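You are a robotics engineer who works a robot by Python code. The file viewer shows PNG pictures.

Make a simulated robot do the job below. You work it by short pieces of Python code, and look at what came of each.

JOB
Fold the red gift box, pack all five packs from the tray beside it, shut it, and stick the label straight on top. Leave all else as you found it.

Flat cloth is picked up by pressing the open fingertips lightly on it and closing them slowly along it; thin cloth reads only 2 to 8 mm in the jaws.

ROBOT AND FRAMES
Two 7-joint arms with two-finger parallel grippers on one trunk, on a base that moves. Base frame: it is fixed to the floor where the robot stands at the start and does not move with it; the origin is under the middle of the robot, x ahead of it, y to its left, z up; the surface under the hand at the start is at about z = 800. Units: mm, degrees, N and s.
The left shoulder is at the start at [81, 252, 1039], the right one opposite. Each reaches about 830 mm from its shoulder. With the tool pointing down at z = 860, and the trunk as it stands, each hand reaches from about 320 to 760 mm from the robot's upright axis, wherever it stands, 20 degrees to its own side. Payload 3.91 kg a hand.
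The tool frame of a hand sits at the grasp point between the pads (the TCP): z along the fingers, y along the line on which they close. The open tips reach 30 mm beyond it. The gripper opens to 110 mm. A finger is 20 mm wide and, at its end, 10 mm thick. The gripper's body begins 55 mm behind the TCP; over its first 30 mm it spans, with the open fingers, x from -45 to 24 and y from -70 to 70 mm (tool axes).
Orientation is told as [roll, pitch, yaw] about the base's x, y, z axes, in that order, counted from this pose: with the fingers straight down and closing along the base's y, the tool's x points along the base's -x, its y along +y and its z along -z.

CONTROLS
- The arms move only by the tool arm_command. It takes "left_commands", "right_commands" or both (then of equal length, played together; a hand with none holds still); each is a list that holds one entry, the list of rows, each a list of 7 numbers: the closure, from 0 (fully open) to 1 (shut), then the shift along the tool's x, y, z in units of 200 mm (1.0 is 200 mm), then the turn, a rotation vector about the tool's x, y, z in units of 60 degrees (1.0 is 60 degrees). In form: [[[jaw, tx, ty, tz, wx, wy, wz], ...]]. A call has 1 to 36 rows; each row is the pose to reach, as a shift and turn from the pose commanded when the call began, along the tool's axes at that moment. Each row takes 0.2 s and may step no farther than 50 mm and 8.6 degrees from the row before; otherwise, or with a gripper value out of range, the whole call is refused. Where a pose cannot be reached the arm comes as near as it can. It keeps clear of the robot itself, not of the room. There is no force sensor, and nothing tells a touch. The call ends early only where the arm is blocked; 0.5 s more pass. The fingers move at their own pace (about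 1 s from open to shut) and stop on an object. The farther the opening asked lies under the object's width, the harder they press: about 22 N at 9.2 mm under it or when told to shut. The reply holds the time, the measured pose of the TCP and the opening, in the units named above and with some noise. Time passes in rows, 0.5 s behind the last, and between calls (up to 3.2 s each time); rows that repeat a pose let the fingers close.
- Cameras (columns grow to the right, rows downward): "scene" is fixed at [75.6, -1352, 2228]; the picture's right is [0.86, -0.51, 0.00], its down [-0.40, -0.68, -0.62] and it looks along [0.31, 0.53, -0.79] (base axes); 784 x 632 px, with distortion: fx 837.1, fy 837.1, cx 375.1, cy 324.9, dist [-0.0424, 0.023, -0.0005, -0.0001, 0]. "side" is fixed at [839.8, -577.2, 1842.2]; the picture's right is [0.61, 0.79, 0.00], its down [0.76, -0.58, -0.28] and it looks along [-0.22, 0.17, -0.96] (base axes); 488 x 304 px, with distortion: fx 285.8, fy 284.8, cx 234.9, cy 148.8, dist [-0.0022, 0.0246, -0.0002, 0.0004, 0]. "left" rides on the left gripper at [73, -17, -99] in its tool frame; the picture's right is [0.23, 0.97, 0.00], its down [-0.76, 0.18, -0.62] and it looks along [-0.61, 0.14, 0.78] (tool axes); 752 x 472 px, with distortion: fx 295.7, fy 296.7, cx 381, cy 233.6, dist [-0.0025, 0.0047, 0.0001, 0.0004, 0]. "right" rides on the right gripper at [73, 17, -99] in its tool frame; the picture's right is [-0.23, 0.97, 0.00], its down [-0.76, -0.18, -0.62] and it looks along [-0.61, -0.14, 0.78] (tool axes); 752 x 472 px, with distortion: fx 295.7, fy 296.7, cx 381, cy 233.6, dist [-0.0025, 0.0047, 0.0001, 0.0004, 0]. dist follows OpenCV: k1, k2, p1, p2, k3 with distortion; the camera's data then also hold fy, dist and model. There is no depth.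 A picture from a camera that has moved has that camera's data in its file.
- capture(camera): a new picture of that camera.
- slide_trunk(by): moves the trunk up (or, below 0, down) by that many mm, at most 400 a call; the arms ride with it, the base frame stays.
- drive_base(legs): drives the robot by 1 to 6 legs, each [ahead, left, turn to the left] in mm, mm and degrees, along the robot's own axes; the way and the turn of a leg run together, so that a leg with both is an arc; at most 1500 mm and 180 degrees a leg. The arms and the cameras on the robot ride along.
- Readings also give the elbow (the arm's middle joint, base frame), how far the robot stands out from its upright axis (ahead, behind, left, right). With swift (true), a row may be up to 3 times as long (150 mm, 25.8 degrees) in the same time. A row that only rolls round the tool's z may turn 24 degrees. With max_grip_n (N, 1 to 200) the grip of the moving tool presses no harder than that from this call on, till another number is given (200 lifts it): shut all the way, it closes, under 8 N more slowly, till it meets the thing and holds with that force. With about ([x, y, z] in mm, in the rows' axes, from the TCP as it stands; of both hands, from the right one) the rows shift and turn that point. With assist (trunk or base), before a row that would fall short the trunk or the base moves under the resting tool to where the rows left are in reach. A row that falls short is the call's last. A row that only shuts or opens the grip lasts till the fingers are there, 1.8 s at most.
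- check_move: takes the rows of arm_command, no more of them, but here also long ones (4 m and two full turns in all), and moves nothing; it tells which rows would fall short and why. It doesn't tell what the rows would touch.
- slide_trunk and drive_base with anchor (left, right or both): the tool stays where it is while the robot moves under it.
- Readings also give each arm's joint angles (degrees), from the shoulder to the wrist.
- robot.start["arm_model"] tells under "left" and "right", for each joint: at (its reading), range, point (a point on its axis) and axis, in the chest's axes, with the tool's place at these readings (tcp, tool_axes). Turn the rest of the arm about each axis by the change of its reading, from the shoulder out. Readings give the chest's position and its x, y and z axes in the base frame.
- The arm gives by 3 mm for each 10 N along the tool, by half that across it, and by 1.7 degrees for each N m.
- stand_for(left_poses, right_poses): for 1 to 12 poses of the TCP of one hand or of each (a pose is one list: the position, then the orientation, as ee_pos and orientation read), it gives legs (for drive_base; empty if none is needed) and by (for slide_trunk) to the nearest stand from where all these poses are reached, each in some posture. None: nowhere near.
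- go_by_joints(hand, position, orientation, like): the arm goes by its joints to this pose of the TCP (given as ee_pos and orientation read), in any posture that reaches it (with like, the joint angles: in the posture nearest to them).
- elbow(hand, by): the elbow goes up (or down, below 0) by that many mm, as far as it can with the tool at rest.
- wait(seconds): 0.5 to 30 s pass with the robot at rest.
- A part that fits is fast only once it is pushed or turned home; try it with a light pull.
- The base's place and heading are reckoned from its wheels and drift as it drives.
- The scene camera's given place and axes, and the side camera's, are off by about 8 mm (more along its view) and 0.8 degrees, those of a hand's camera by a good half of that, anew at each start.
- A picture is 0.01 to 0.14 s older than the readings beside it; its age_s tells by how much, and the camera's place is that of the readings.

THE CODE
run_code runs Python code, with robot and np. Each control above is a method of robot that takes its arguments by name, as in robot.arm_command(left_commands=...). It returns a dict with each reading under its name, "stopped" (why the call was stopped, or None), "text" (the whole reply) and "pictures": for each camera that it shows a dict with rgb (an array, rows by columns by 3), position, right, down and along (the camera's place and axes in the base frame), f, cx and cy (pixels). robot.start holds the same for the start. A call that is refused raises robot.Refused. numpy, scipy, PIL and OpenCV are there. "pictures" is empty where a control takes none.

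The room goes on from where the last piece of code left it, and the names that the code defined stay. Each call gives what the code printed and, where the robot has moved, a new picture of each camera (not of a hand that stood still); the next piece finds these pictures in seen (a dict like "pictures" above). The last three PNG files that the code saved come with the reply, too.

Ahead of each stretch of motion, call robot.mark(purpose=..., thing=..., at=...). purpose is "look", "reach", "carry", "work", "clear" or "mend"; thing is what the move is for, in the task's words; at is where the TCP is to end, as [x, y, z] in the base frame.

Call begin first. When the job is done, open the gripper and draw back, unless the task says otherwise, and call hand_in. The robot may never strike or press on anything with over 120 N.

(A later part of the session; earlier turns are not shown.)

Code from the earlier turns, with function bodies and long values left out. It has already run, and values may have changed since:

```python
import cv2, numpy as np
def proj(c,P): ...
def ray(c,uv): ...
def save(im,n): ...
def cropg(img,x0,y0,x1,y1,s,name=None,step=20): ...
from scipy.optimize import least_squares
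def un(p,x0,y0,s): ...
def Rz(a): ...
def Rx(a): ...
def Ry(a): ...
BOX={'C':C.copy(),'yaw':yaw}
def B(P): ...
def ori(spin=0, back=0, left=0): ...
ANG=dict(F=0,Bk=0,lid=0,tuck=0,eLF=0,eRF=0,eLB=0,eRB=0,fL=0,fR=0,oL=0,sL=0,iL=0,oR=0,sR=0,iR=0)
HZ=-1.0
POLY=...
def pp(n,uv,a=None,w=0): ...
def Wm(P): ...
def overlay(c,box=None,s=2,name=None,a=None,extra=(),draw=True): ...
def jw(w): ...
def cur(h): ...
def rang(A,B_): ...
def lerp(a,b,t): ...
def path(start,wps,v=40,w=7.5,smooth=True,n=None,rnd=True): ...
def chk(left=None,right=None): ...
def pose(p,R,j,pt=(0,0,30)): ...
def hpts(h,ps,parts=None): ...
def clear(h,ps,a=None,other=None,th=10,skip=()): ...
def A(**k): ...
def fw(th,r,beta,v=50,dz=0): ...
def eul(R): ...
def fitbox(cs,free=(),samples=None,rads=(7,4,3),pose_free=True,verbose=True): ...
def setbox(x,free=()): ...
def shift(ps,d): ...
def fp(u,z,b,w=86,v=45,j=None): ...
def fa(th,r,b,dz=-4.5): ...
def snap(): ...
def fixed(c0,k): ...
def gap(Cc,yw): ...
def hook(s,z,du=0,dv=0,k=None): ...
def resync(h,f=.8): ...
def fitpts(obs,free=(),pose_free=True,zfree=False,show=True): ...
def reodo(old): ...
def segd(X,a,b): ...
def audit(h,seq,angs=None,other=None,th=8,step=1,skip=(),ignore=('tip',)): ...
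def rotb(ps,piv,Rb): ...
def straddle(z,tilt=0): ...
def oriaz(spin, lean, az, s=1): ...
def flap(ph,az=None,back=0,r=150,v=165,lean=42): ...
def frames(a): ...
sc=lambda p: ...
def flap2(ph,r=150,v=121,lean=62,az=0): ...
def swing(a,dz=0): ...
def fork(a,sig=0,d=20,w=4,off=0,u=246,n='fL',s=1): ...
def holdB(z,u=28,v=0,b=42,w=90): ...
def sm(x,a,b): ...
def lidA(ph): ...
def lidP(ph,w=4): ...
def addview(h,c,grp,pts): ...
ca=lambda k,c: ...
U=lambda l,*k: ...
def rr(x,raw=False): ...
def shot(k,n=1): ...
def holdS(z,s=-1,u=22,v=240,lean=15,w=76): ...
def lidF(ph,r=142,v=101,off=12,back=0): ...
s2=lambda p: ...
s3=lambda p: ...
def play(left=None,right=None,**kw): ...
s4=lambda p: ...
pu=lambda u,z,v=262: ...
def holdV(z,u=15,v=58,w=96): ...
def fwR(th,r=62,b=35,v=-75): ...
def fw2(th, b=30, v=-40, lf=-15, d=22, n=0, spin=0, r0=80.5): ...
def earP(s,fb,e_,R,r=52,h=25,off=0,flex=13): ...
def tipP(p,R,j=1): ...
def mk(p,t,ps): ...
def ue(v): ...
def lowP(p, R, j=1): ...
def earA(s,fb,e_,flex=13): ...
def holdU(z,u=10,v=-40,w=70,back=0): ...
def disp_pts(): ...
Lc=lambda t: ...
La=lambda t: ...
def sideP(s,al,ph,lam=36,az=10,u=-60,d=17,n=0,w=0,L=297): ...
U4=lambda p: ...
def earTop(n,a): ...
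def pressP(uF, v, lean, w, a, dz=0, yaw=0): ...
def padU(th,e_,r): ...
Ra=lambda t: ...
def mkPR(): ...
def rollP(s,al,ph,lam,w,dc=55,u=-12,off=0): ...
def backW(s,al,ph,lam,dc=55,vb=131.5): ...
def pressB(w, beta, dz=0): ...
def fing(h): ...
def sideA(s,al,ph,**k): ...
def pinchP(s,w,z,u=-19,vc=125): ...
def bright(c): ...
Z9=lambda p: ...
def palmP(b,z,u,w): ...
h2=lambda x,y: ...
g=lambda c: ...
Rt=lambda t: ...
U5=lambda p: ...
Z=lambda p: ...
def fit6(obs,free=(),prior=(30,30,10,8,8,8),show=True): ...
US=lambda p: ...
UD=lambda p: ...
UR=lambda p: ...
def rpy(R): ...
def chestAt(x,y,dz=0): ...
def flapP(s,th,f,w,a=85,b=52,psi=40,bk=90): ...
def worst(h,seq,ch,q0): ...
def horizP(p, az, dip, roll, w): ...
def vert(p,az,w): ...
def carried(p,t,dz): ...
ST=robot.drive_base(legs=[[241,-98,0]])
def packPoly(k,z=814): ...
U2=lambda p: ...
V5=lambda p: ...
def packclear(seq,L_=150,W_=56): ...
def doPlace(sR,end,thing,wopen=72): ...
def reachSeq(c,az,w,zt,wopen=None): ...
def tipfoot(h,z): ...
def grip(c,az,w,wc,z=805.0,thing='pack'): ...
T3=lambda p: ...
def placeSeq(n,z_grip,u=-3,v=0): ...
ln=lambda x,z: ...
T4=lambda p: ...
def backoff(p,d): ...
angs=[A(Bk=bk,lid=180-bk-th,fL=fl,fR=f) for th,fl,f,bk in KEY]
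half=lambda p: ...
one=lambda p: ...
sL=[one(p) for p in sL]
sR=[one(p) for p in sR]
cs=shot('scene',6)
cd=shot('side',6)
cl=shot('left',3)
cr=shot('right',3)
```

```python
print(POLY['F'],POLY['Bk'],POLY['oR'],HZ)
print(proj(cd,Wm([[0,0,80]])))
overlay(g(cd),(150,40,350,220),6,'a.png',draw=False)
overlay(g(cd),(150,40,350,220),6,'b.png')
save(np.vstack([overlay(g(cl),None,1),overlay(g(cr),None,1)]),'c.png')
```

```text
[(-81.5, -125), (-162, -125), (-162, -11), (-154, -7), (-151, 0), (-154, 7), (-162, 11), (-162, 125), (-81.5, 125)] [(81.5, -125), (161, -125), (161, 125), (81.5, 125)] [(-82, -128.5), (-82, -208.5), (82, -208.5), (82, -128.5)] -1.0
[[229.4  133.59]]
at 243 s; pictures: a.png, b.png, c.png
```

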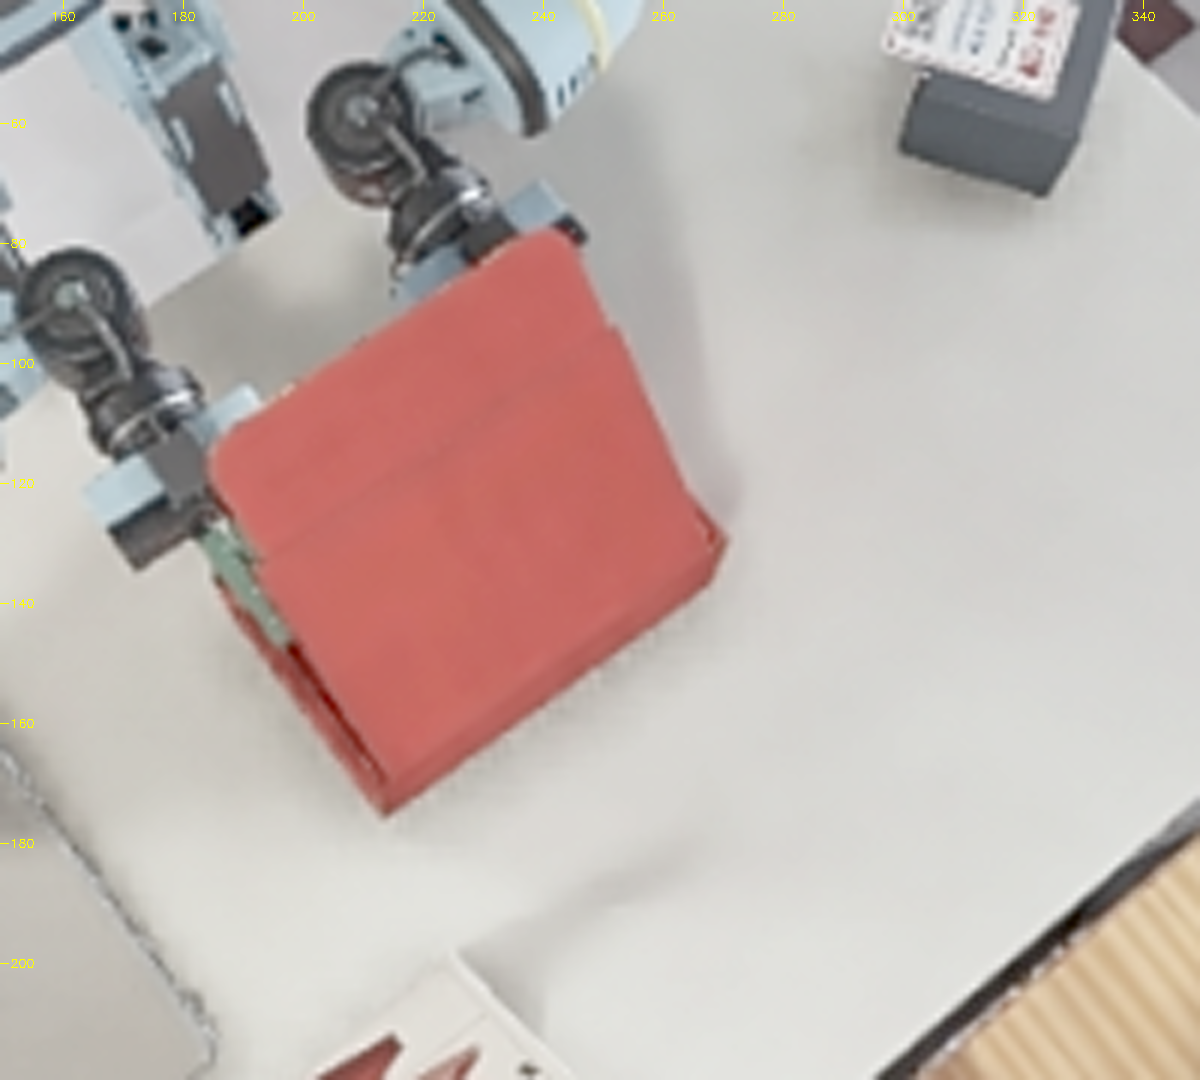

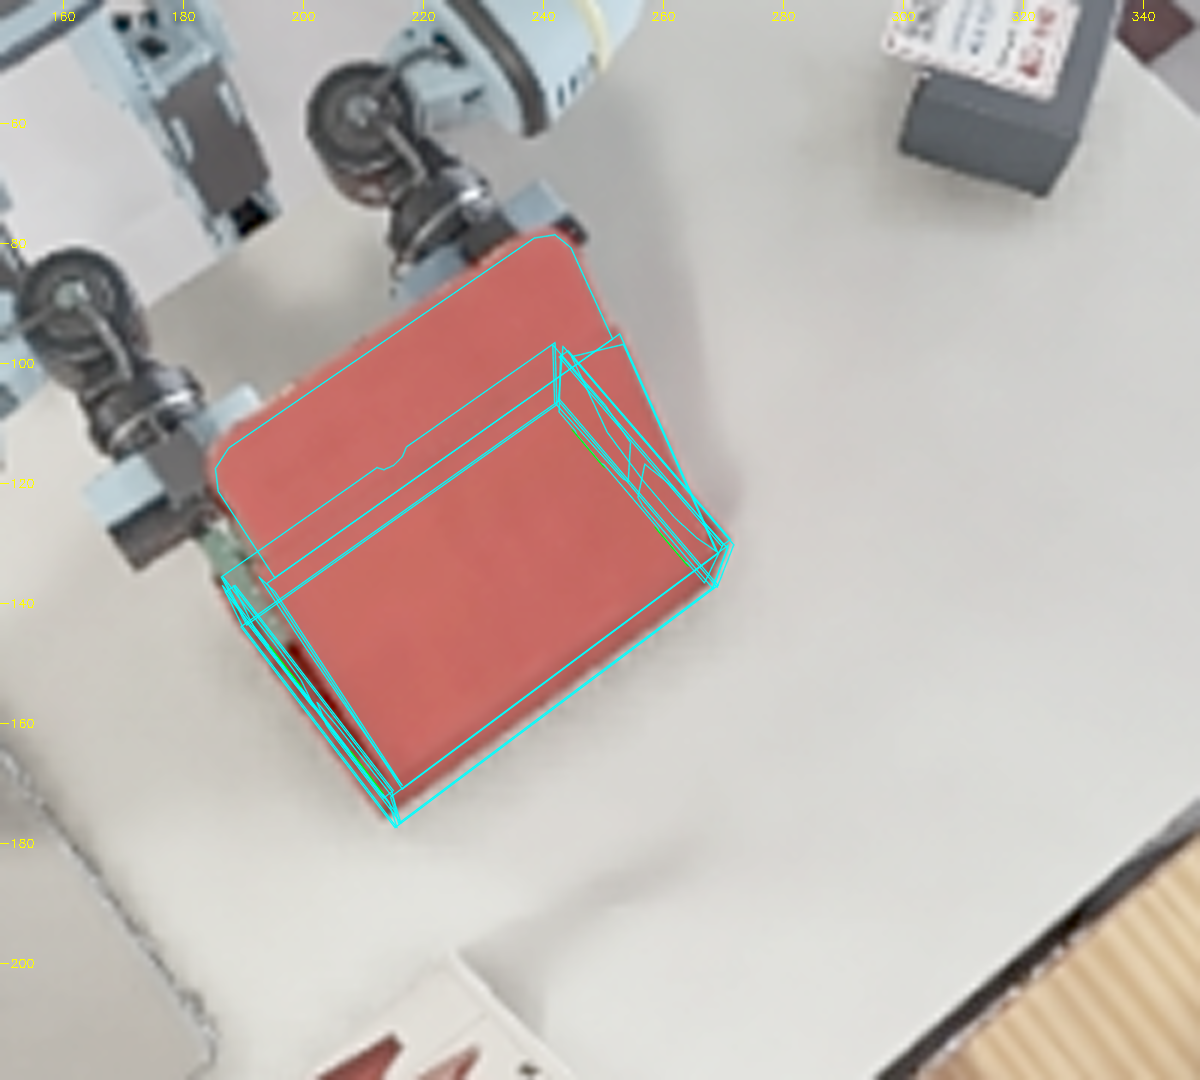

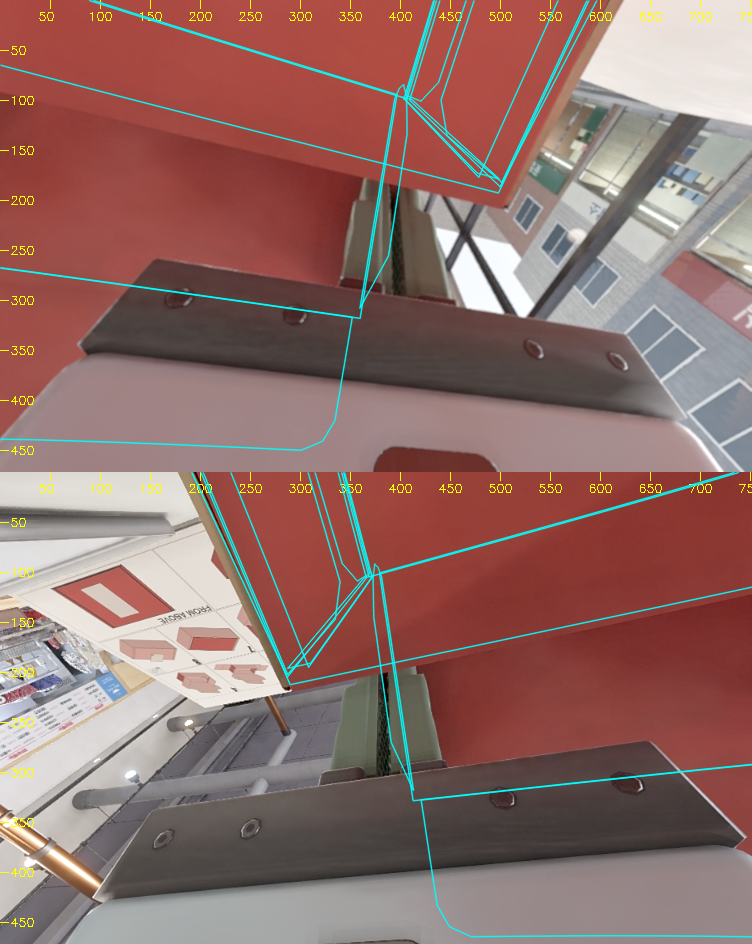

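```python
S=lambda p:un(p,250,210,6);D_=lambda p:un(p,150,40,6)
obs=[(cs,'oR',(-82,-128.5,-3),S((559,1212))),(cs,'oR',(82,-128.5,-3),S((969,1019))),(cs,'oR',(82,-208.5,-3),S((976,878))),
(cs,'lid',(320,117,-3),S((340,289))),(cs,'lid',(320,-117,-3),S((684,763))),(cs,'tuck',(385,109,-3),S((226,251))),(cs,'oL',(82,208.5,-3),S((607,391))),
(cd,'oL',(82,208.5,-3),D_((729,540))),(cd,'oR',(82,-208.5,-3),D_((385,816))),(cd,'oL',(82,128.5,-3),D_((708,584))),(cd,'lid',(320,117,-3),D_((619,326))),
(cl,'F',(-162,125,-3),(505,207)),(cr,'F',(-162,-125,-3),(288,218))]
x=fit6(obs,('lid','F','Bk','tuck'))
x=fitpts(obs,('lid','F','Bk','tuck'))
print(x)
print(ST['text'])
```

```text
du,dv,dyaw,dz,pitch(back down +),roll [-5.   2.1 -0.4 -1.7  1.7  0.7] {'lid': 35.3, 'F': 86.7, 'Bk': 95.4, 'tuck': 1.3} res [1.2 0.7 2.5 0.4 0.7 0.1 0.8 1.8 4.2 3.  0.9 0.  0.2]
shift [-5.1  0.4  0. ] yaw 0.03 dz -0.0 {'lid': 41.8, 'F': 89.1, 'Bk': 89.7, 'tuck': -1.3} res [2.  1.3 0.6 0.8 1.7 0.1 1.8 1.3 5.9 2.5 1.3 6.6 1.4]
[ 555.49 -390.08    0.03   41.83   89.08   89.73   -1.28]
time: 242.6
left_ee_pos: [512.2, -280.8, 917.0]
left_orientation: [-19.3, -81.8, 22.6]
left_width: 2.8
left_joint angles: [57.5, 32.6, -98.6, 113.7, -41.2, -90.7, 104.5]
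left_elbow: [300.8, 5.2, 1026.0]
right_ee_pos: [513.5, -501.1, 914.9]
right_orientation: [14.9, -81.8, -17.3]
right_width: 2.6
right_joint angles: [38.7, 29.2, -76.8, 112.3, -49.9, -78.9, 90.8]
right_elbow: [241.1, -792.4, 969.2]
left joints allow a turn about the tool's z of: [320.0, -110.0]
right joints allow a turn about the tool's z of: [110.0, -320.0]
trunk travel left (down, up): [-492.0, 23.0]
robot x, y, heading: [74.4, -399.8, 0.4]
stands out: [470.0, 280.0, 471.0, 456.0]
chest position: [77.3, -401.2, 1244.4]
chest axes: [[0.9759, 0.0069, -0.2181], [-0.007, 1.0, 0.0001], [0.2181, 0.0014, 0.9759]]
at 243 s; pictures: none, as the robot has not moved
```

```python
setbox(x,('lid','F','Bk','tuck'));ANG.update(Bk=90,lid=41.7,F=88.5,tuck=0)
def AT(th,ta,**k): return A(Bk=90,lid=90-th,tuck=ta,**k)
def tuckP(th,ta,d,w,v=10,lean=0,off=0):
    an=AT(th,ta);p=pp('tuck',[(320+d,v)],an,-2.5-off)[0];R=ori(90,lean)
    fy=np.sign((Rz(-BOX['yaw'])@R)[0,1])*-1   # tool-y sign of the front finger
    n=-frames(an)['tuck'][:3,2];yb=(Rz(-BOX['yaw'])@R)[:,1]*fy
    k=np.clip(.5-(n@yb)*4,0,1)   # 1: outer corner touches
    return pose(p,R,jw(w),(0,fy*(w/2+10*k),30))
def backgap(ps,th):
    w=110*(1-ps[2]);T=frames(AT(th,0))['lid'];out=[]
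    fy=np.sign((Rz(-BOX['yaw'])@ps[1])[0,1])
    for e in (0,10):
        q=B(ps[0]+ps[1]@[0,fy*(w/2+e),30]);l=np.linalg.inv(T)@np.r_[q,1];out.append((round(320-l[0],1),round(-l[2]-2.5,1)))
    return out
for ta in (0,20,40,60,80,90,100,108):
    for w in (68,80):
        ps=tuckP(48.3,ta,50,w);print(ta,w,B(ps[0]).round(1),backgap(ps,48.3))
r0=cur('right');print(B(r0[0]),B(cur('left')[0]))
ro=(r0[0],r0[1],jw(24))
Rend=ori(90)
def mid(t): return lerp((r0[0],r0[1],0),(r0[0],Rend,0),t)[1]
pre=tuckP(48.3,0,50,80,off=14)
w1=backoff(ro,58)
wps=[w1,tipP((-100,-112,150),mid(.12),jw(30)),tipP((-112,-105,225),mid(.42),jw(50)),tipP((-75,-55,280),mid(.8),jw(70)),shift(pre,(0,0,18)),pre]
seqR=[ro]+path(ro,wps,v=42,w=8)
print(len(seqR));chk(right=seqR);audit('right',seqR,other=cur('left'),ignore=())
```

```text
0 68 [-12.4  10.  265.5] [(np.float64(1.9), np.float64(58.2)), (np.float64(8.5), np.float64(65.7))]
0 80 [ -6.4  10.  265.5] [(np.float64(9.9), np.float64(67.2)), (np.float64(16.5), np.float64(74.7))]
20 68 [-23.6  10.  252.2] [(np.float64(4.4), np.float64(41.0)), (np.float64(11.0), np.float64(48.5))]
20 80 [-17.6  10.  252.2] [(np.float64(12.4), np.float64(50.0)), (np.float64(19.0), np.float64(57.5))]
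40 68 [-29.5  10.  235.9] [(np.float64(12.6), np.float64(25.7)), (np.float64(19.3), np.float64(33.2))]
40 80 [-23.5  10.  235.9] [(np.float64(20.6), np.float64(34.7)), (np.float64(27.3), np.float64(42.2))]
60 68 [-39.5  10.  218.5] [(np.float64(18.9), np.float64(6.7)), (np.float64(25.6), np.float64(14.2))]
60 80 [-33.5  10.  218.5] [(np.float64(26.9), np.float64(15.7)), (np.float64(33.6), np.float64(23.1))]
80 68 [-33.6  10.  202.2] [(np.float64(35.1), np.float64(0.3)), (np.float64(41.7), np.float64(7.8))]
80 80 [-27.6  10.  202.2] [(np.float64(43.1), np.float64(9.3)), (np.float64(49.7), np.float64(16.7))]
90 68 [-28.6  10.  195.1] [(np.float64(43.7), np.float64(-0.7)), (np.float64(50.4), np.float64(6.7))]
90 80 [-22.6  10.  195.1] [(np.float64(51.7), np.float64(8.2)), (np.float64(58.4), np.float64(15.7))]
100 68 [-22.4  10.  188.9] [(np.float64(52.4), np.float64(-0.2)), (np.float64(59.1), np.float64(7.2))]
100 80 [-16.4  10.  188.9] [(np.float64(60.4), np.float64(8.7)), (np.float64(67.1), np.float64(16.2))]
108 68 [-16.8  10.  184.8] [(np.float64(59.3), np.float64(1.3)), (np.float64(65.9), np.float64(8.7))]
108 80 [-10.8  10.  184.8] [(np.float64(67.2), np.float64(10.2)), (np.float64(73.9), np.float64(17.7))]
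[ -39.81 -112.43  111.18] [-41.95 110.86 111.18]
19
19 rows: right hand would fall short: row 7, 8, 9, 10, 11, 12, 13, 14, 15 (row 7: joint 4 at its end (1 is at the shoulder); short by 18.0 mm and 7.0 degrees; another posture of the arm reaches the last pose; with assist the robot looks for a place from which the rows are in reach)
0 ik 0.0 32 elz 960 {'zmin': 31.9, 'fore': 133}
1 ik 0.0 28 elz 948 {'zmin': 35.3, 'fore': 156}
2 ik 0.0 21 elz 942 {'zmin': 50.6, 'fore': 193}
3 ik 0.1 12 elz 946 {'zmin': 77.3, 'fore': 217}
4 ik 0.3 6 elz 952 {'zmin': 103.4, 'fore': 224}
5 ik 1.0 1 elz 952 {'zmin': 130.3, 'fore': 221}
6 ik 22.3 0 elz 950 {'zmin': 158.1, 'fore': 214}
7 ik 37.3 0 elz 946 {'zmin': 185.6, 'fore': 202}
8 ik 36.5 0 elz 1013 {'zmin': 201.9, 'fore': 185}
9 ik 23.9 0 elz 1136 {'zmin': 213.6, 'fore': 184}
10 ik 0.0 0 elz 1194 {'tip-:tuck': 4.0, 'zmin': 224.4, 'fore': 186}
11 ik 0.4 5 elz 1230 {'tip-:tuck': 4.8, 'zmin': 234.7, 'fore': 189}
12 ik 0.1 11 elz 1249 {'zmin': 244.9, 'fore': 188}
13 ik 0.0 18 elz 1266 {'zmin': 254.2, 'fore': 187}
14 ik 0.0 26 elz 1281 {'zmin': 261.6, 'fore': 185}
15 ik 0.0 35 elz 1293 {'zmin': 265.5, 'fore': 180}
16 ik 0.0 33 elz 1299 {'zmin': 264.2, 'fore': 174}
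17 ik 0.0 30 elz 1300 {'zmin': 258.3, 'fore': 170}
18 ik 0.0 29 elz 1293 {'zmin': 244.9, 'fore': 159}
at 243 s; pictures: scene, side
```

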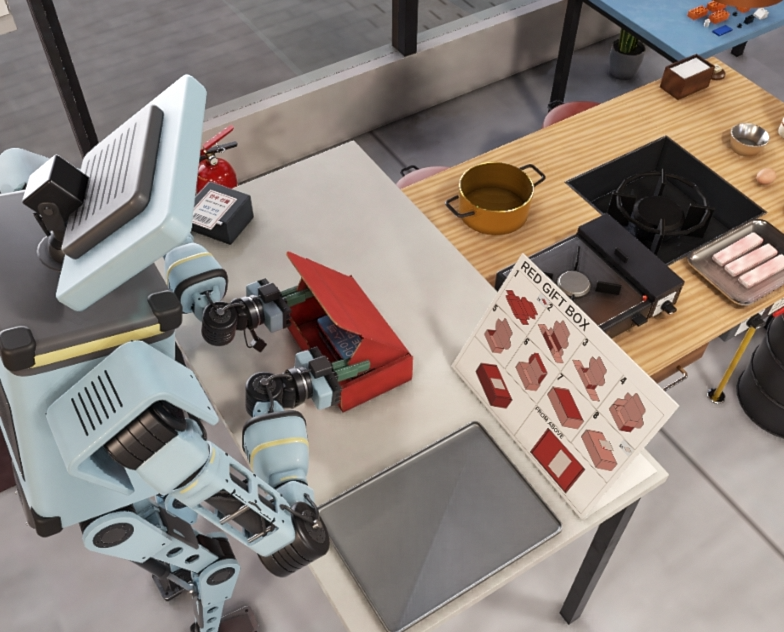

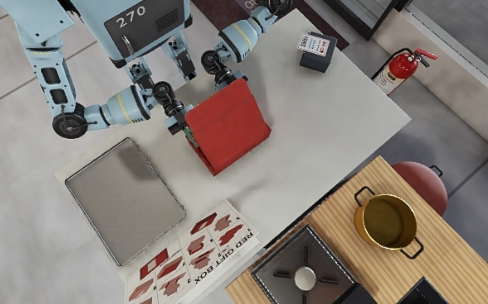

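```python
def midR(tp,ts): return ori(90*ts,82*(1-tp))
print(rang(midR(0,0),r0[1]))
for nm,wps in [('a',[w1,tipP((-85,-150,130),midR(.15,.1),jw(28)),tipP((-62,-175,185),midR(.55,.4),jw(40)),tipP((-40,-150,268),midR(.9,.8),jw(60)),shift(pre,(0,-70,32)),shift(pre,(0,0,20)),pre]),
 ('b',[w1,tipP((-88,-145,125),midR(.2,.12),jw(28)),tipP((-70,-165,175),midR(.62,.45),jw(40)),tipP((-45,-150,262),midR(.95,.85),jw(60)),shift(pre,(0,-80,32)),shift(pre,(0,0,18)),pre])]:
    seqR=[ro]+path(ro,wps,v=42,w=8)
    print(nm,len(seqR));chk(right=seqR);audit('right',seqR,other=cur('left'),ignore=(),th=15)
```

```text
3.1134399065638214
a 21
21 rows: every row is in reach
0 ik 0.0 32 elz 960 {'tip+:fR': 12.4, 'fin+:fR': 12.2, 'tip-:fR': 11.4, 'fin-:fR': 11.6, 'zmin': 31.9, 'fore': 133}
1 ik 0.0 28 elz 948 {'tip+:fR': 12.2, 'fin+:fR': 13.0, 'tip-:fR': 11.6, 'fin-:fR': 12.6, 'zmin': 35.4, 'fore': 156}
2 ik 0.0 20 elz 943 {'tip+:fR': 12.2, 'zmin': 50.0, 'fore': 193}
3 ik 0.0 14 elz 948 {'zmin': 67.8, 'fore': 212}
4 ik 0.0 9 elz 949 {'zmin': 88.7, 'fore': 218}
5 ik 0.0 5 elz 946 {'zmin': 112.0, 'fore': 209}
6 ik 0.0 3 elz 937 {'zmin': 136.9, 'fore': 196}
7 ik 0.0 3 elz 918 {'zmin': 147.9, 'fore': 179}
8 ik 0.5 4 elz 911 {'zmin': 159.0, 'fore': 157}
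9 ik 0.9 6 elz 923 {'zmin': 171.3, 'fore': 135}
10 ik 0.3 0 elz 948 {'zmin': 184.6, 'fore': 116}
11 ik 38.2 0 elz 960 {'zmin': 199.0, 'fore': 104}
12 ik 80.6 0 elz 974 {'zmin': 214.4, 'fore': 93}
13 ik 126.8 0 elz 993 {'zmin': 230.0, 'fore': 81}
14 ik 171.8 0 elz 1016 {'tip+:tuck': 14.4, 'zmin': 245.1, 'fore': 68}
15 ik 208.3 0 elz 1038 {'tip+:tuck': 12.1, 'zmin': 258.8, 'fore': 57}
16 ik 232.8 0 elz 1057 {'zmin': 268.6, 'fore': 49}
17 ik 241.9 0 elz 1070 {'zmin': 273.2, 'fore': 43}
18 ik 218.4 0 elz 1074 {'zmin': 272.0, 'fore': 39}
19 ik 0.0 27 elz 1290 {'zmin': 260.2, 'fore': 167}
20 ik 0.0 30 elz 1290 {'zmin': 244.9, 'fore': 158}
b 22
22 rows: every row is in reach
0 ik 0.0 32 elz 960 {'tip+:fR': 12.4, 'fin+:fR': 12.2, 'tip-:fR': 11.4, 'fin-:fR': 11.6, 'zmin': 31.9, 'fore': 133}
1 ik 0.0 28 elz 948 {'tip+:fR': 12.2, 'fin+:fR': 12.8, 'tip-:fR': 11.6, 'fin-:fR': 12.5, 'zmin': 35.3, 'fore': 156}
2 ik 0.0 21 elz 942 {'tip+:fR': 12.1, 'zmin': 48.7, 'fore': 191}
3 ik 0.0 15 elz 943 {'zmin': 63.8, 'fore': 208}
4 ik 0.0 10 elz 943 {'zmin': 81.2, 'fore': 216}
5 ik 0.0 7 elz 940 {'zmin': 101.3, 'fore': 210}
6 ik 0.0 5 elz 932 {'zmin': 123.3, 'fore': 200}
7 ik 0.0 4 elz 917 {'zmin': 132.6, 'fore': 186}
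8 ik 0.0 4 elz 907 {'zmin': 141.0, 'fore': 167}
9 ik 0.6 6 elz 915 {'zmin': 151.4, 'fore': 145}
10 ik 1.6 3 elz 929 {'zmin': 163.2, 'fore': 125}
11 ik 17.0 0 elz 949 {'zmin': 176.4, 'fore': 108}
12 ik 56.5 0 elz 960 {'zmin': 191.2, 'fore': 96}
13 ik 100.9 0 elz 976 {'zmin': 207.3, 'fore': 86}
14 ik 149.8 0 elz 996 {'zmin': 224.1, 'fore': 75}
15 ik 194.6 0 elz 1021 {'zmin': 240.8, 'fore': 63}
16 ik 228.1 0 elz 1045 {'tip+:tuck': 12.1, 'zmin': 256.8, 'fore': 54}
17 ik 246.1 0 elz 1063 {'zmin': 268.4, 'fore': 47}
18 ik 245.8 0 elz 1073 {'zmin': 272.8, 'fore': 42}
19 ik 215.0 0 elz 1072 {'zmin': 270.2, 'fore': 39}
20 ik 0.0 27 elz 1290 {'zmin': 259.3, 'fore': 167}
21 ik 0.0 30 elz 1290 {'zmin': 244.9, 'fore': 158}
at 243 s; pictures: scene, side
```

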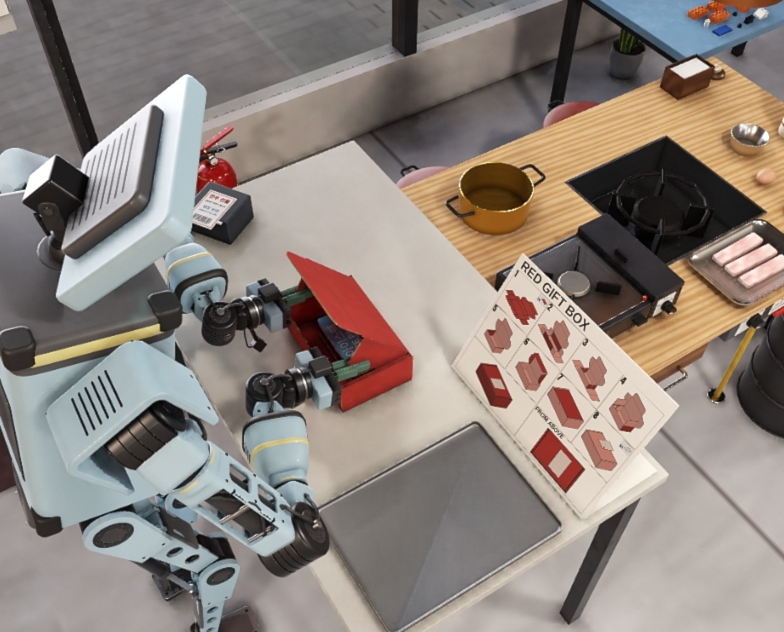

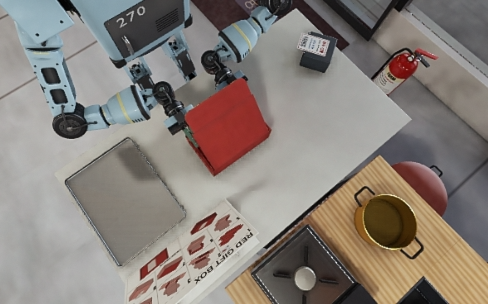

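```python
wps=[w1,tipP((-85,-150,130),midR(.15,.1),jw(28)),tipP((-62,-175,185),midR(.55,.4),jw(40)),tipP((-40,-152,270),midR(.9,.8),jw(60)),shift(pre,(0,-70,36)),shift(pre,(0,0,22)),pre]
seqR=[ro]+path(ro,wps,v=42,w=8)
mk('reach','tuck flap of the lid',pre)
play(left=[cur('left')],right=seqR,max_grip_n=200)
cs=shot('scene',4);cr=shot('right',2)
overlay(g(cs),(250,170,450,430),5,'a.png')
overlay(g(cr),None,1.5,'b.png')
```

```text
["left joints allow a turn about the tool's z of: [320.0, -110.0]", "right joints allow a turn about the tool's z of: [190.0, -150.0]"]
left box [-42.5 110.5 111.4] err(box axes) [-0.6 -0.3  0.3] rot [-0.1 -0.5  0. ] w 2.4 q [ 58  33 -99 114 -41 -90 105] elb [ 302    7 1026]
right box [  4.6  10.7 273.1] err(box axes) [ 0.6  0.7 -1.7] rot [-0.2 -0.   0.1] w 80.4 q [100   6 -81  77  86 -98 -19] elb [ 432 -659 1229]
t 247.4 stopped None
at 247 s; pictures: scene, right, side, a.png, b.png
```

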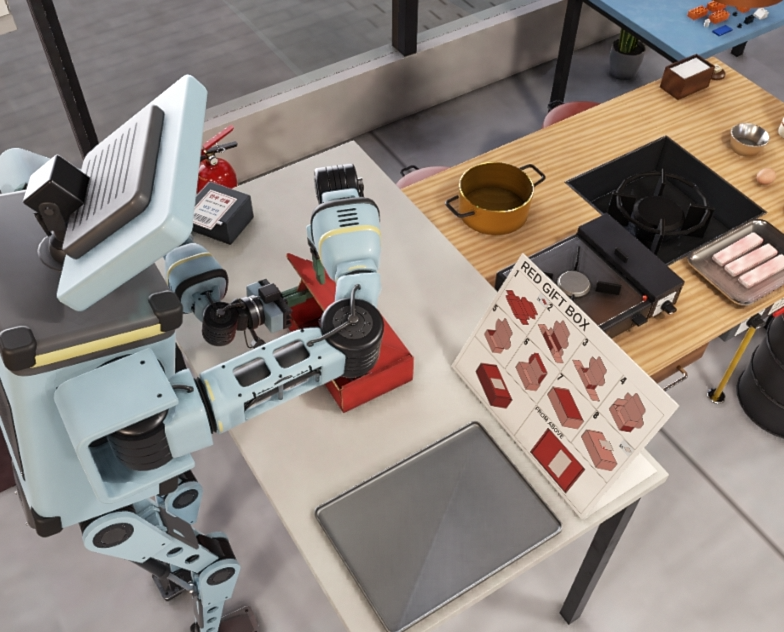

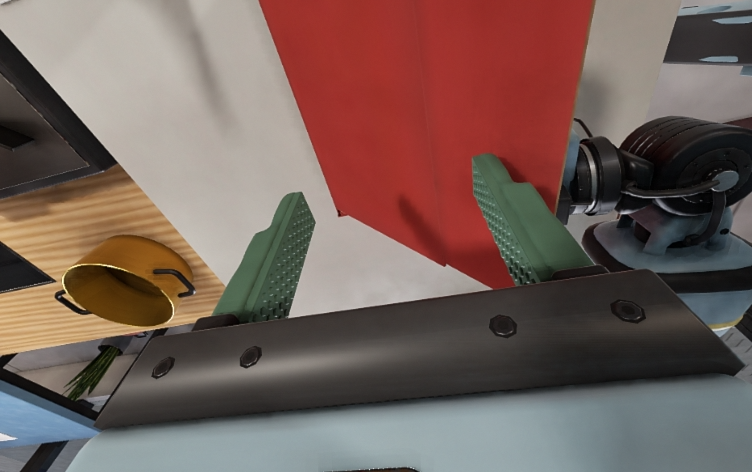

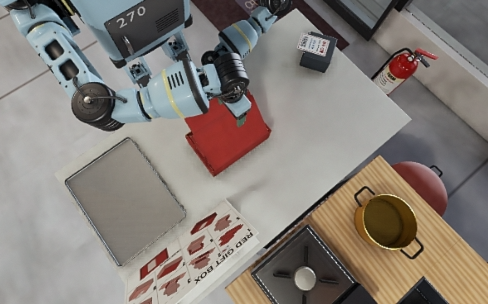

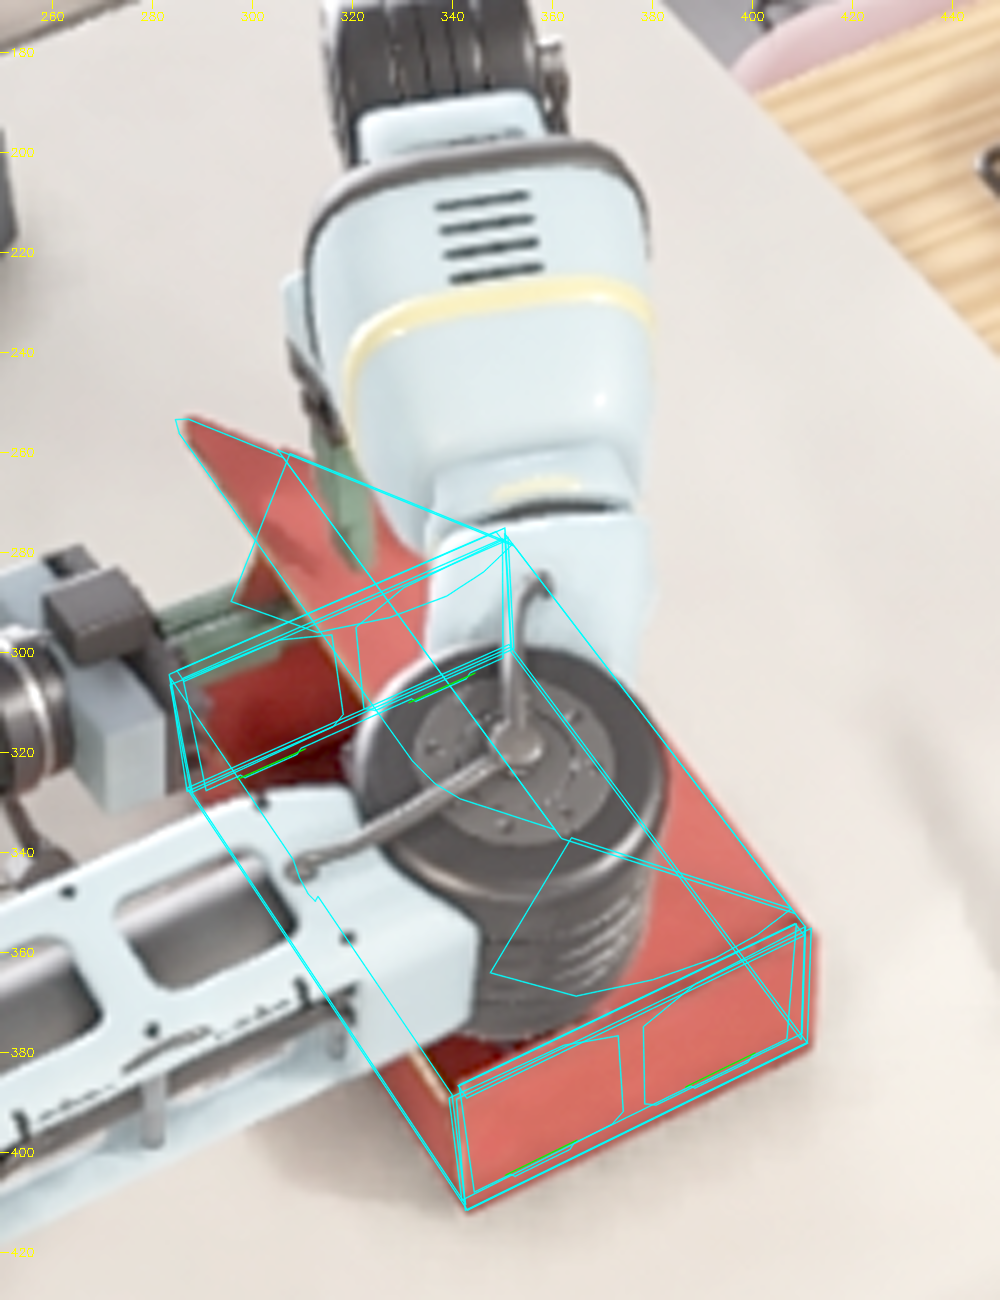

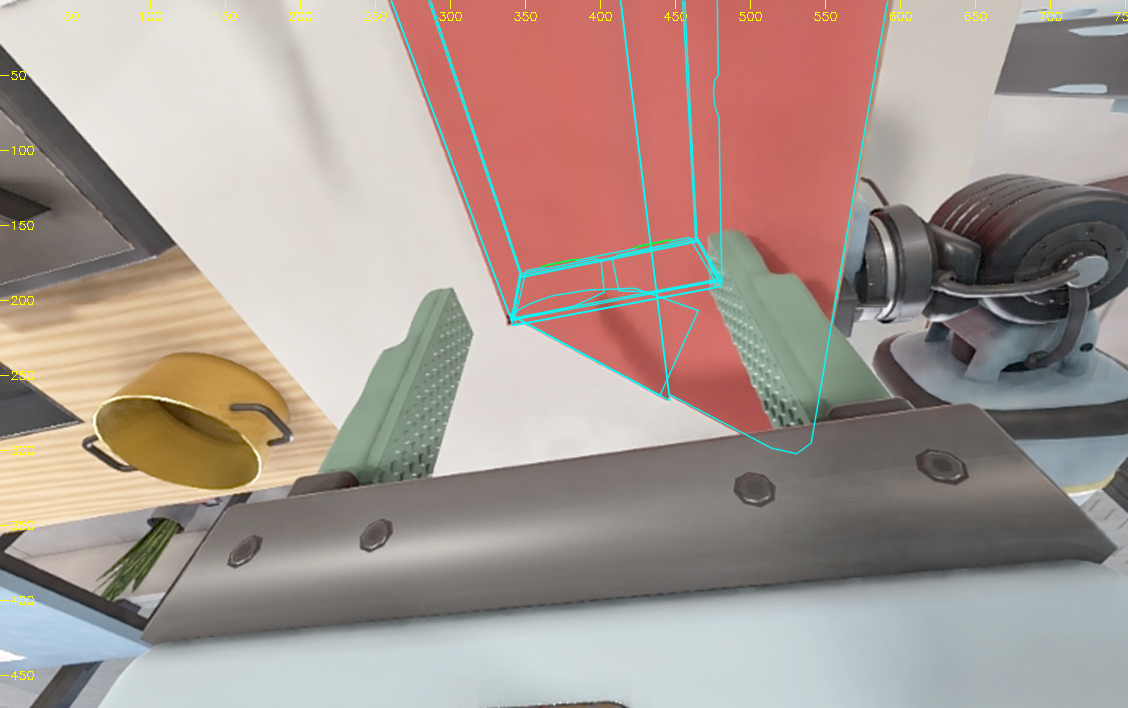

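```python
th=48.5
tas=[0,12,26,40,54,68,80,91,100,105]
seq=[tuckP(th,t,50,80 if t<85 else 80-(t-85)*.4) for t in tas]
angs=[AT(th,t) for t in tas]
chk(right=seq);audit('right',seq,angs,other=cur('left'),th=12)
for t in (40,60,70,80,90,100,108,112): print(t,{k:v for k,v in clear('left',cur('left'),AT(th,t),th=20).items() if 'tuck' in k})
print([backgap(p,th)[0] for p in seq[-3:]])
```

```text
10 rows: every row is in reach
0 ik 0.0 30 elz 1282 {'zmin': 236.0, 'fore': 148}
1 ik 0.0 31 elz 1281 {'zmin': 228.5, 'fore': 154}
2 ik 0.0 31 elz 1276 {'zmin': 218.1, 'fore': 162}
3 ik 0.0 31 elz 1270 {'zmin': 206.5, 'fore': 170}
4 ik 0.0 32 elz 1263 {'zmin': 194.3, 'fore': 168}
5 ik 0.0 31 elz 1255 {'zmin': 182.3, 'fore': 157}
6 ik 0.0 31 elz 1247 {'zmin': 172.7, 'fore': 148}
7 ik 0.0 31 elz 1241 {'zmin': 164.9, 'fore': 140}
8 ik 0.0 31 elz 1235 {'zmin': 159.4, 'fore': 134}
9 ik 0.0 31 elz 1232 {'zmin': 156.7, 'fore': 131}
40 {}
60 {'lump:tuck': 17.3}
70 {'lump:tuck': 6.1}
80 {'body:tuck': 13.6, 'lump:tuck': 9.7}
90 {'body:tuck': 10.4, 'lump:tuck': 18.7, 'car-:tuck': 18.1}
100 {'body:tuck': 19.9, 'fin+:tuck': 18.4, 'fin-:tuck': 13.6, 'car-:tuck': 16.3}
108 {'fin+:tuck': 14.5, 'fin-:tuck': 9.0}
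112 {'fin+:tuck': 13.0, 'fin-:tuck': 7.2}
[(np.float64(50.8), np.float64(6.6)), (np.float64(56.2), np.float64(4.4)), (np.float64(59.2), np.float64(3.7))]
at 247 s; pictures: scene, side
```

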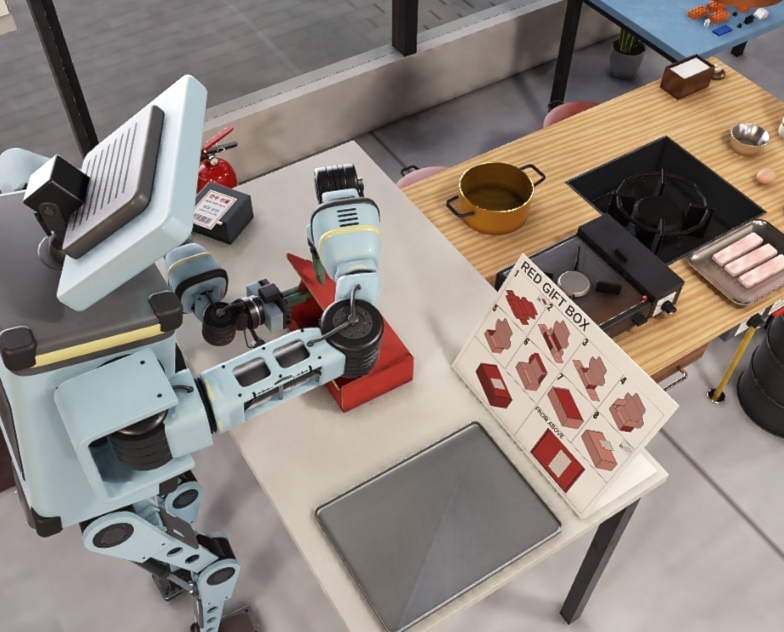

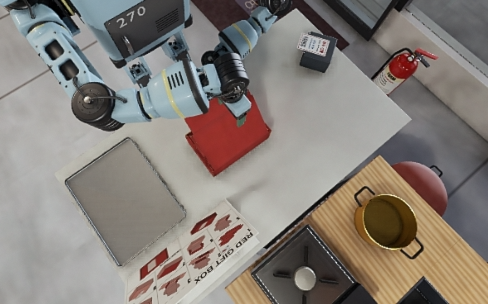

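```python
resync('right',.5)
mk('work','tuck flap of the lid',seq[-1])
play(right=seq[:5])
cs=shot('scene',4);cr=shot('right',2)
overlay(g(cs),(250,220,450,430),5,'a.png',a=AT(th,54))
overlay(g(cr),None,1.5,'b.png',a=AT(th,54))
```

```text
["right joints allow a turn about the tool's z of: [190.0, -160.0]"]
left box [-44.6 109.5 108. ] err(box axes) [-2.7 -1.3 -3.1] rot [-0.2 -0.2 -0.2] w 2.0 q [ 57  33 -99 113 -42 -90 105] elb [ 302    7 1026]
right box [-31.4  10.3 228.5] err(box axes) [1.2 0.3 4.3] rot [-0.1  0.  -0. ] w 79.5 q [ 96   9 -84  87  83 -94 -12] elb [ 428 -672 1204]
t 248.9 stopped None
at 249 s; pictures: scene, right, left, side, a.png, b.png
```

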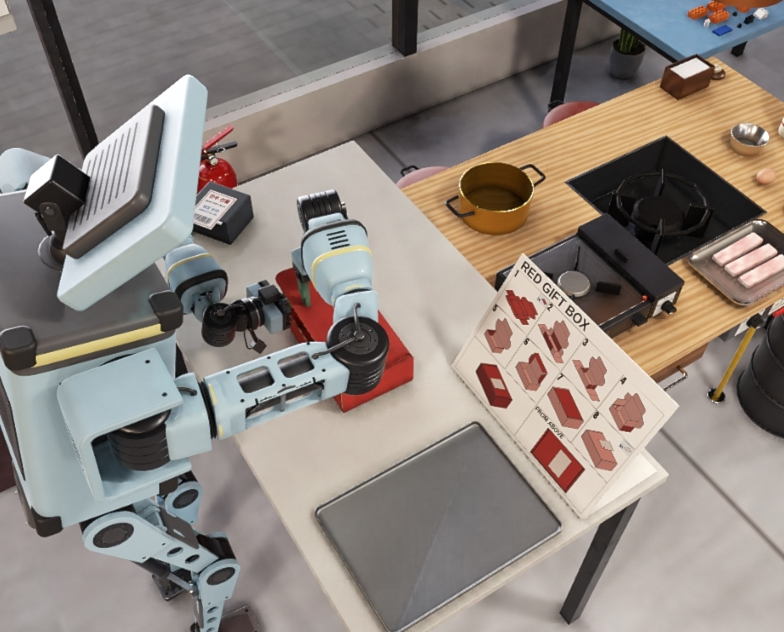

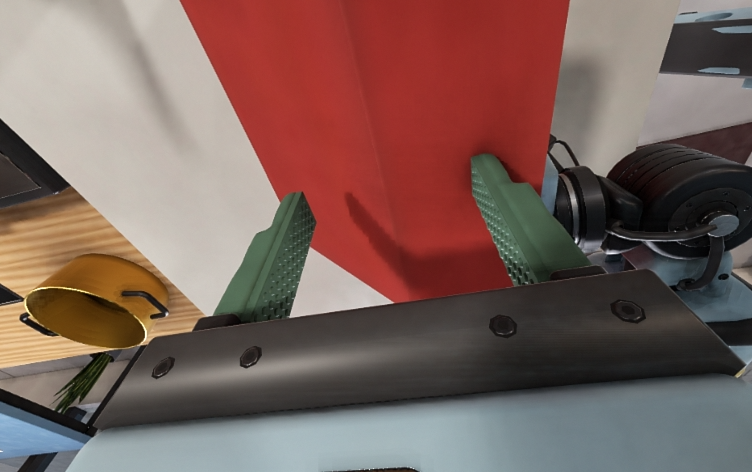

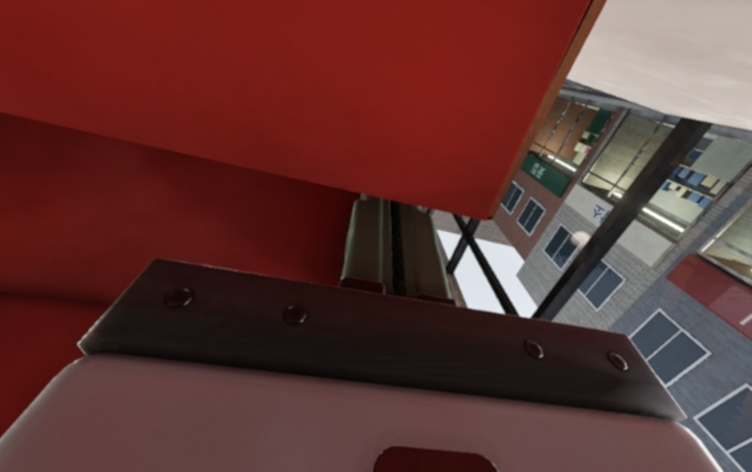

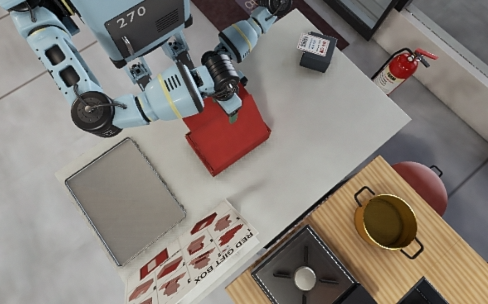

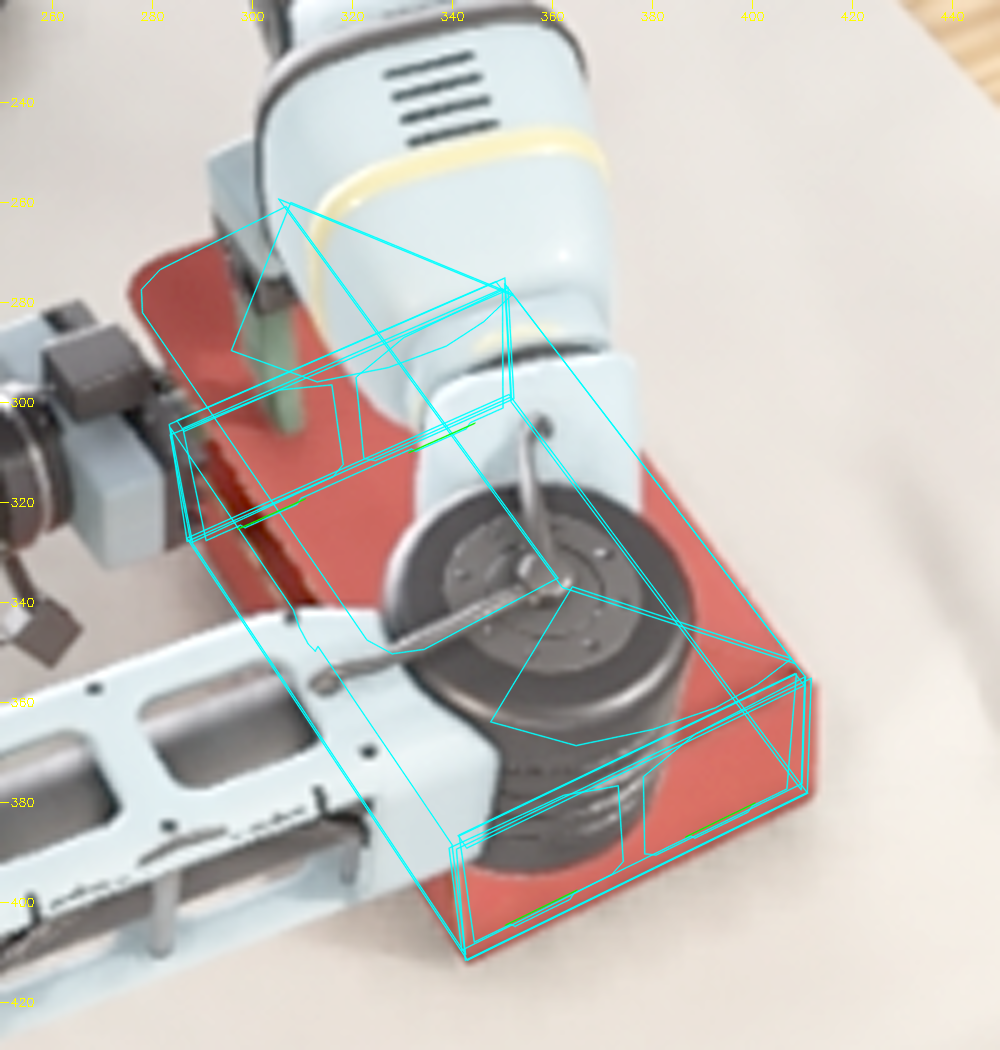

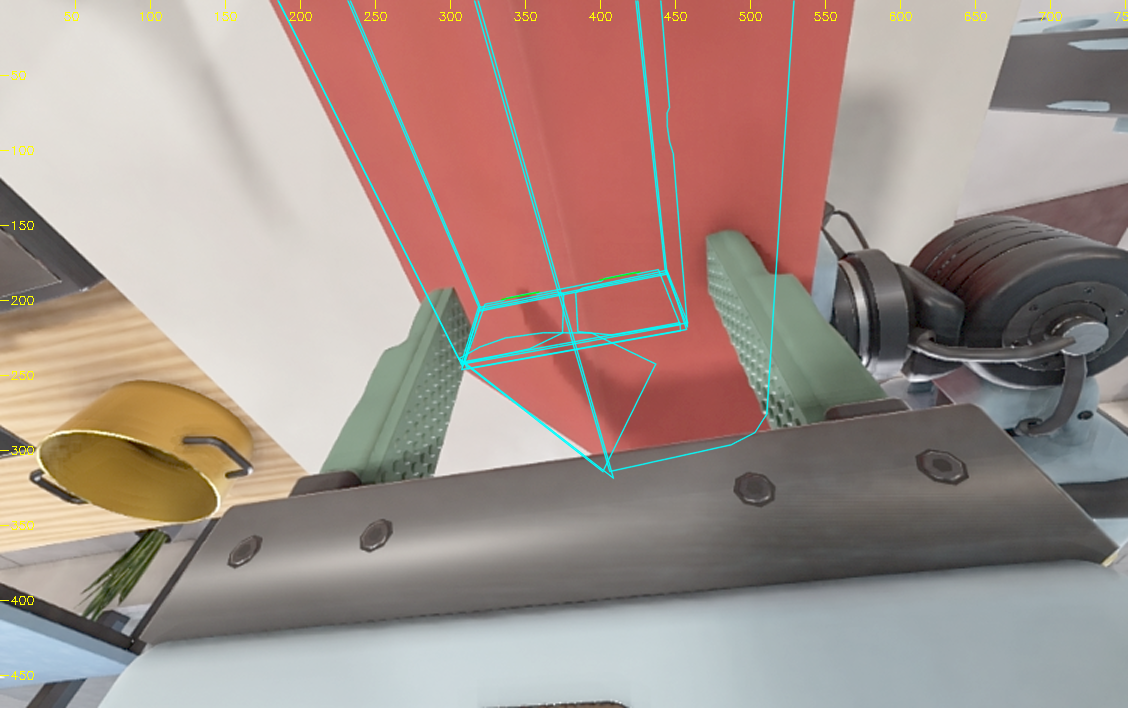

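```python
def fitl(lines,pts=(),free=('lid','tuck'),base=None,prior=(3,3,1,.5,1,.5),show=True):
    """lines: (cam,panel,(U,V,w),(U,V,w),[pixels])"""
    base=base or ANG
    x0=np.r_[0,0,0,0,0,0,[base[k] for k in free]].astype(float)
    def Wf(x,P): return Wm((P@(Rz(x[2])@Ry(x[4])@Rx(x[5])).T)+[x[0],x[1],x[3]])
    def rr(x,raw=False):
        a={**base,**dict(zip(free,x[6:]))};r=[]
        for c,n,p,q,px in lines:
            P=Wf(x,pp(n,[p[:2]],a,p[2]))[0];Q=Wf(x,pp(n,[q[:2]],a,q[2]))[0]
            N=np.cross(P-c['position'],Q-c['position']);N/=np.linalg.norm(N)
            for u in px:
                d=ray(c,u);d=d[1] if isinstance(d,tuple) else d;d=np.ravel(d);d=d/np.linalg.norm(d)
                r.append((N@d)*c['f']/(.6 if c['f']>800 or c['f']<290 else 1.5))
        for c,n,p,uv in pts: r+=list((proj(c,Wf(x,pp(n,[p[:2]],a,p[2])))[0]-uv)/(.6 if c['f']>800 or c['f']<290 else 1.5))
        if raw: return np.array(r)
        return np.r_[r,(x-x0)/np.r_[prior,[30]*len(free)]]
    x=least_squares(rr,x0,loss='soft_l1').x
    if show: print('du,dv,dyaw,dz,pitch,roll',x[:6].round(1),{k:round(float(v),1) for k,v in zip(free,x[6:])},'res',rr(x,True).round(1))
    return x
cd=shot('side',6);cl=shot('left',2)
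overlay(g(cd),(150,60,330,200),6,'a.png',a=AT(th,54))
overlay(g(cl),None,1.5,'b.png',a=AT(th,54))
im=cr['rgb'].astype(float)
for y in (10,80,150,220,280):
    row=im[y-2:y+3].mean(0).sum(1);d=np.convolve(row,[1,1,1,0,-1,-1,-1],'same');xs=np.arange(320,420);print(y,xs[np.argmax(np.abs(d[xs]))])
print(ST['text'])
```

```text
10 343
80 360
150 377
220 353
280 360
time: 248.9
left_ee_pos: [510.8, -280.6, 912.0]
left_orientation: [-17.9, -81.7, 20.7]
left_width: 2.0
left_joint angles: [57.4, 32.6, -99.0, 113.4, -41.5, -90.0, 104.8]
left_elbow: [301.9, 7.0, 1026.0]
right_ee_pos: [524.1, -379.8, 1032.5]
right_orientation: [0.0, 0.1, 90.0]
right_width: 79.5
right_joint angles: [96.0, 8.9, -84.2, 86.9, 83.2, -94.5, -12.1]
right_elbow: [428.5, -671.7, 1204.2]
right joints allow a turn about the tool's z of: [190.0, -160.0]
trunk travel left (down, up): [-492.0, 23.0]
robot x, y, heading: [74.5, -399.9, 0.4]
stands out: [506.0, 280.0, 472.0, 335.0]
chest position: [77.2, -401.2, 1243.5]
chest axes: [[0.9754, 0.0067, -0.2204], [-0.0069, 1.0, 0.0], [0.2204, 0.0016, 0.9754]]
at 249 s; pictures: a.png, b.png
```

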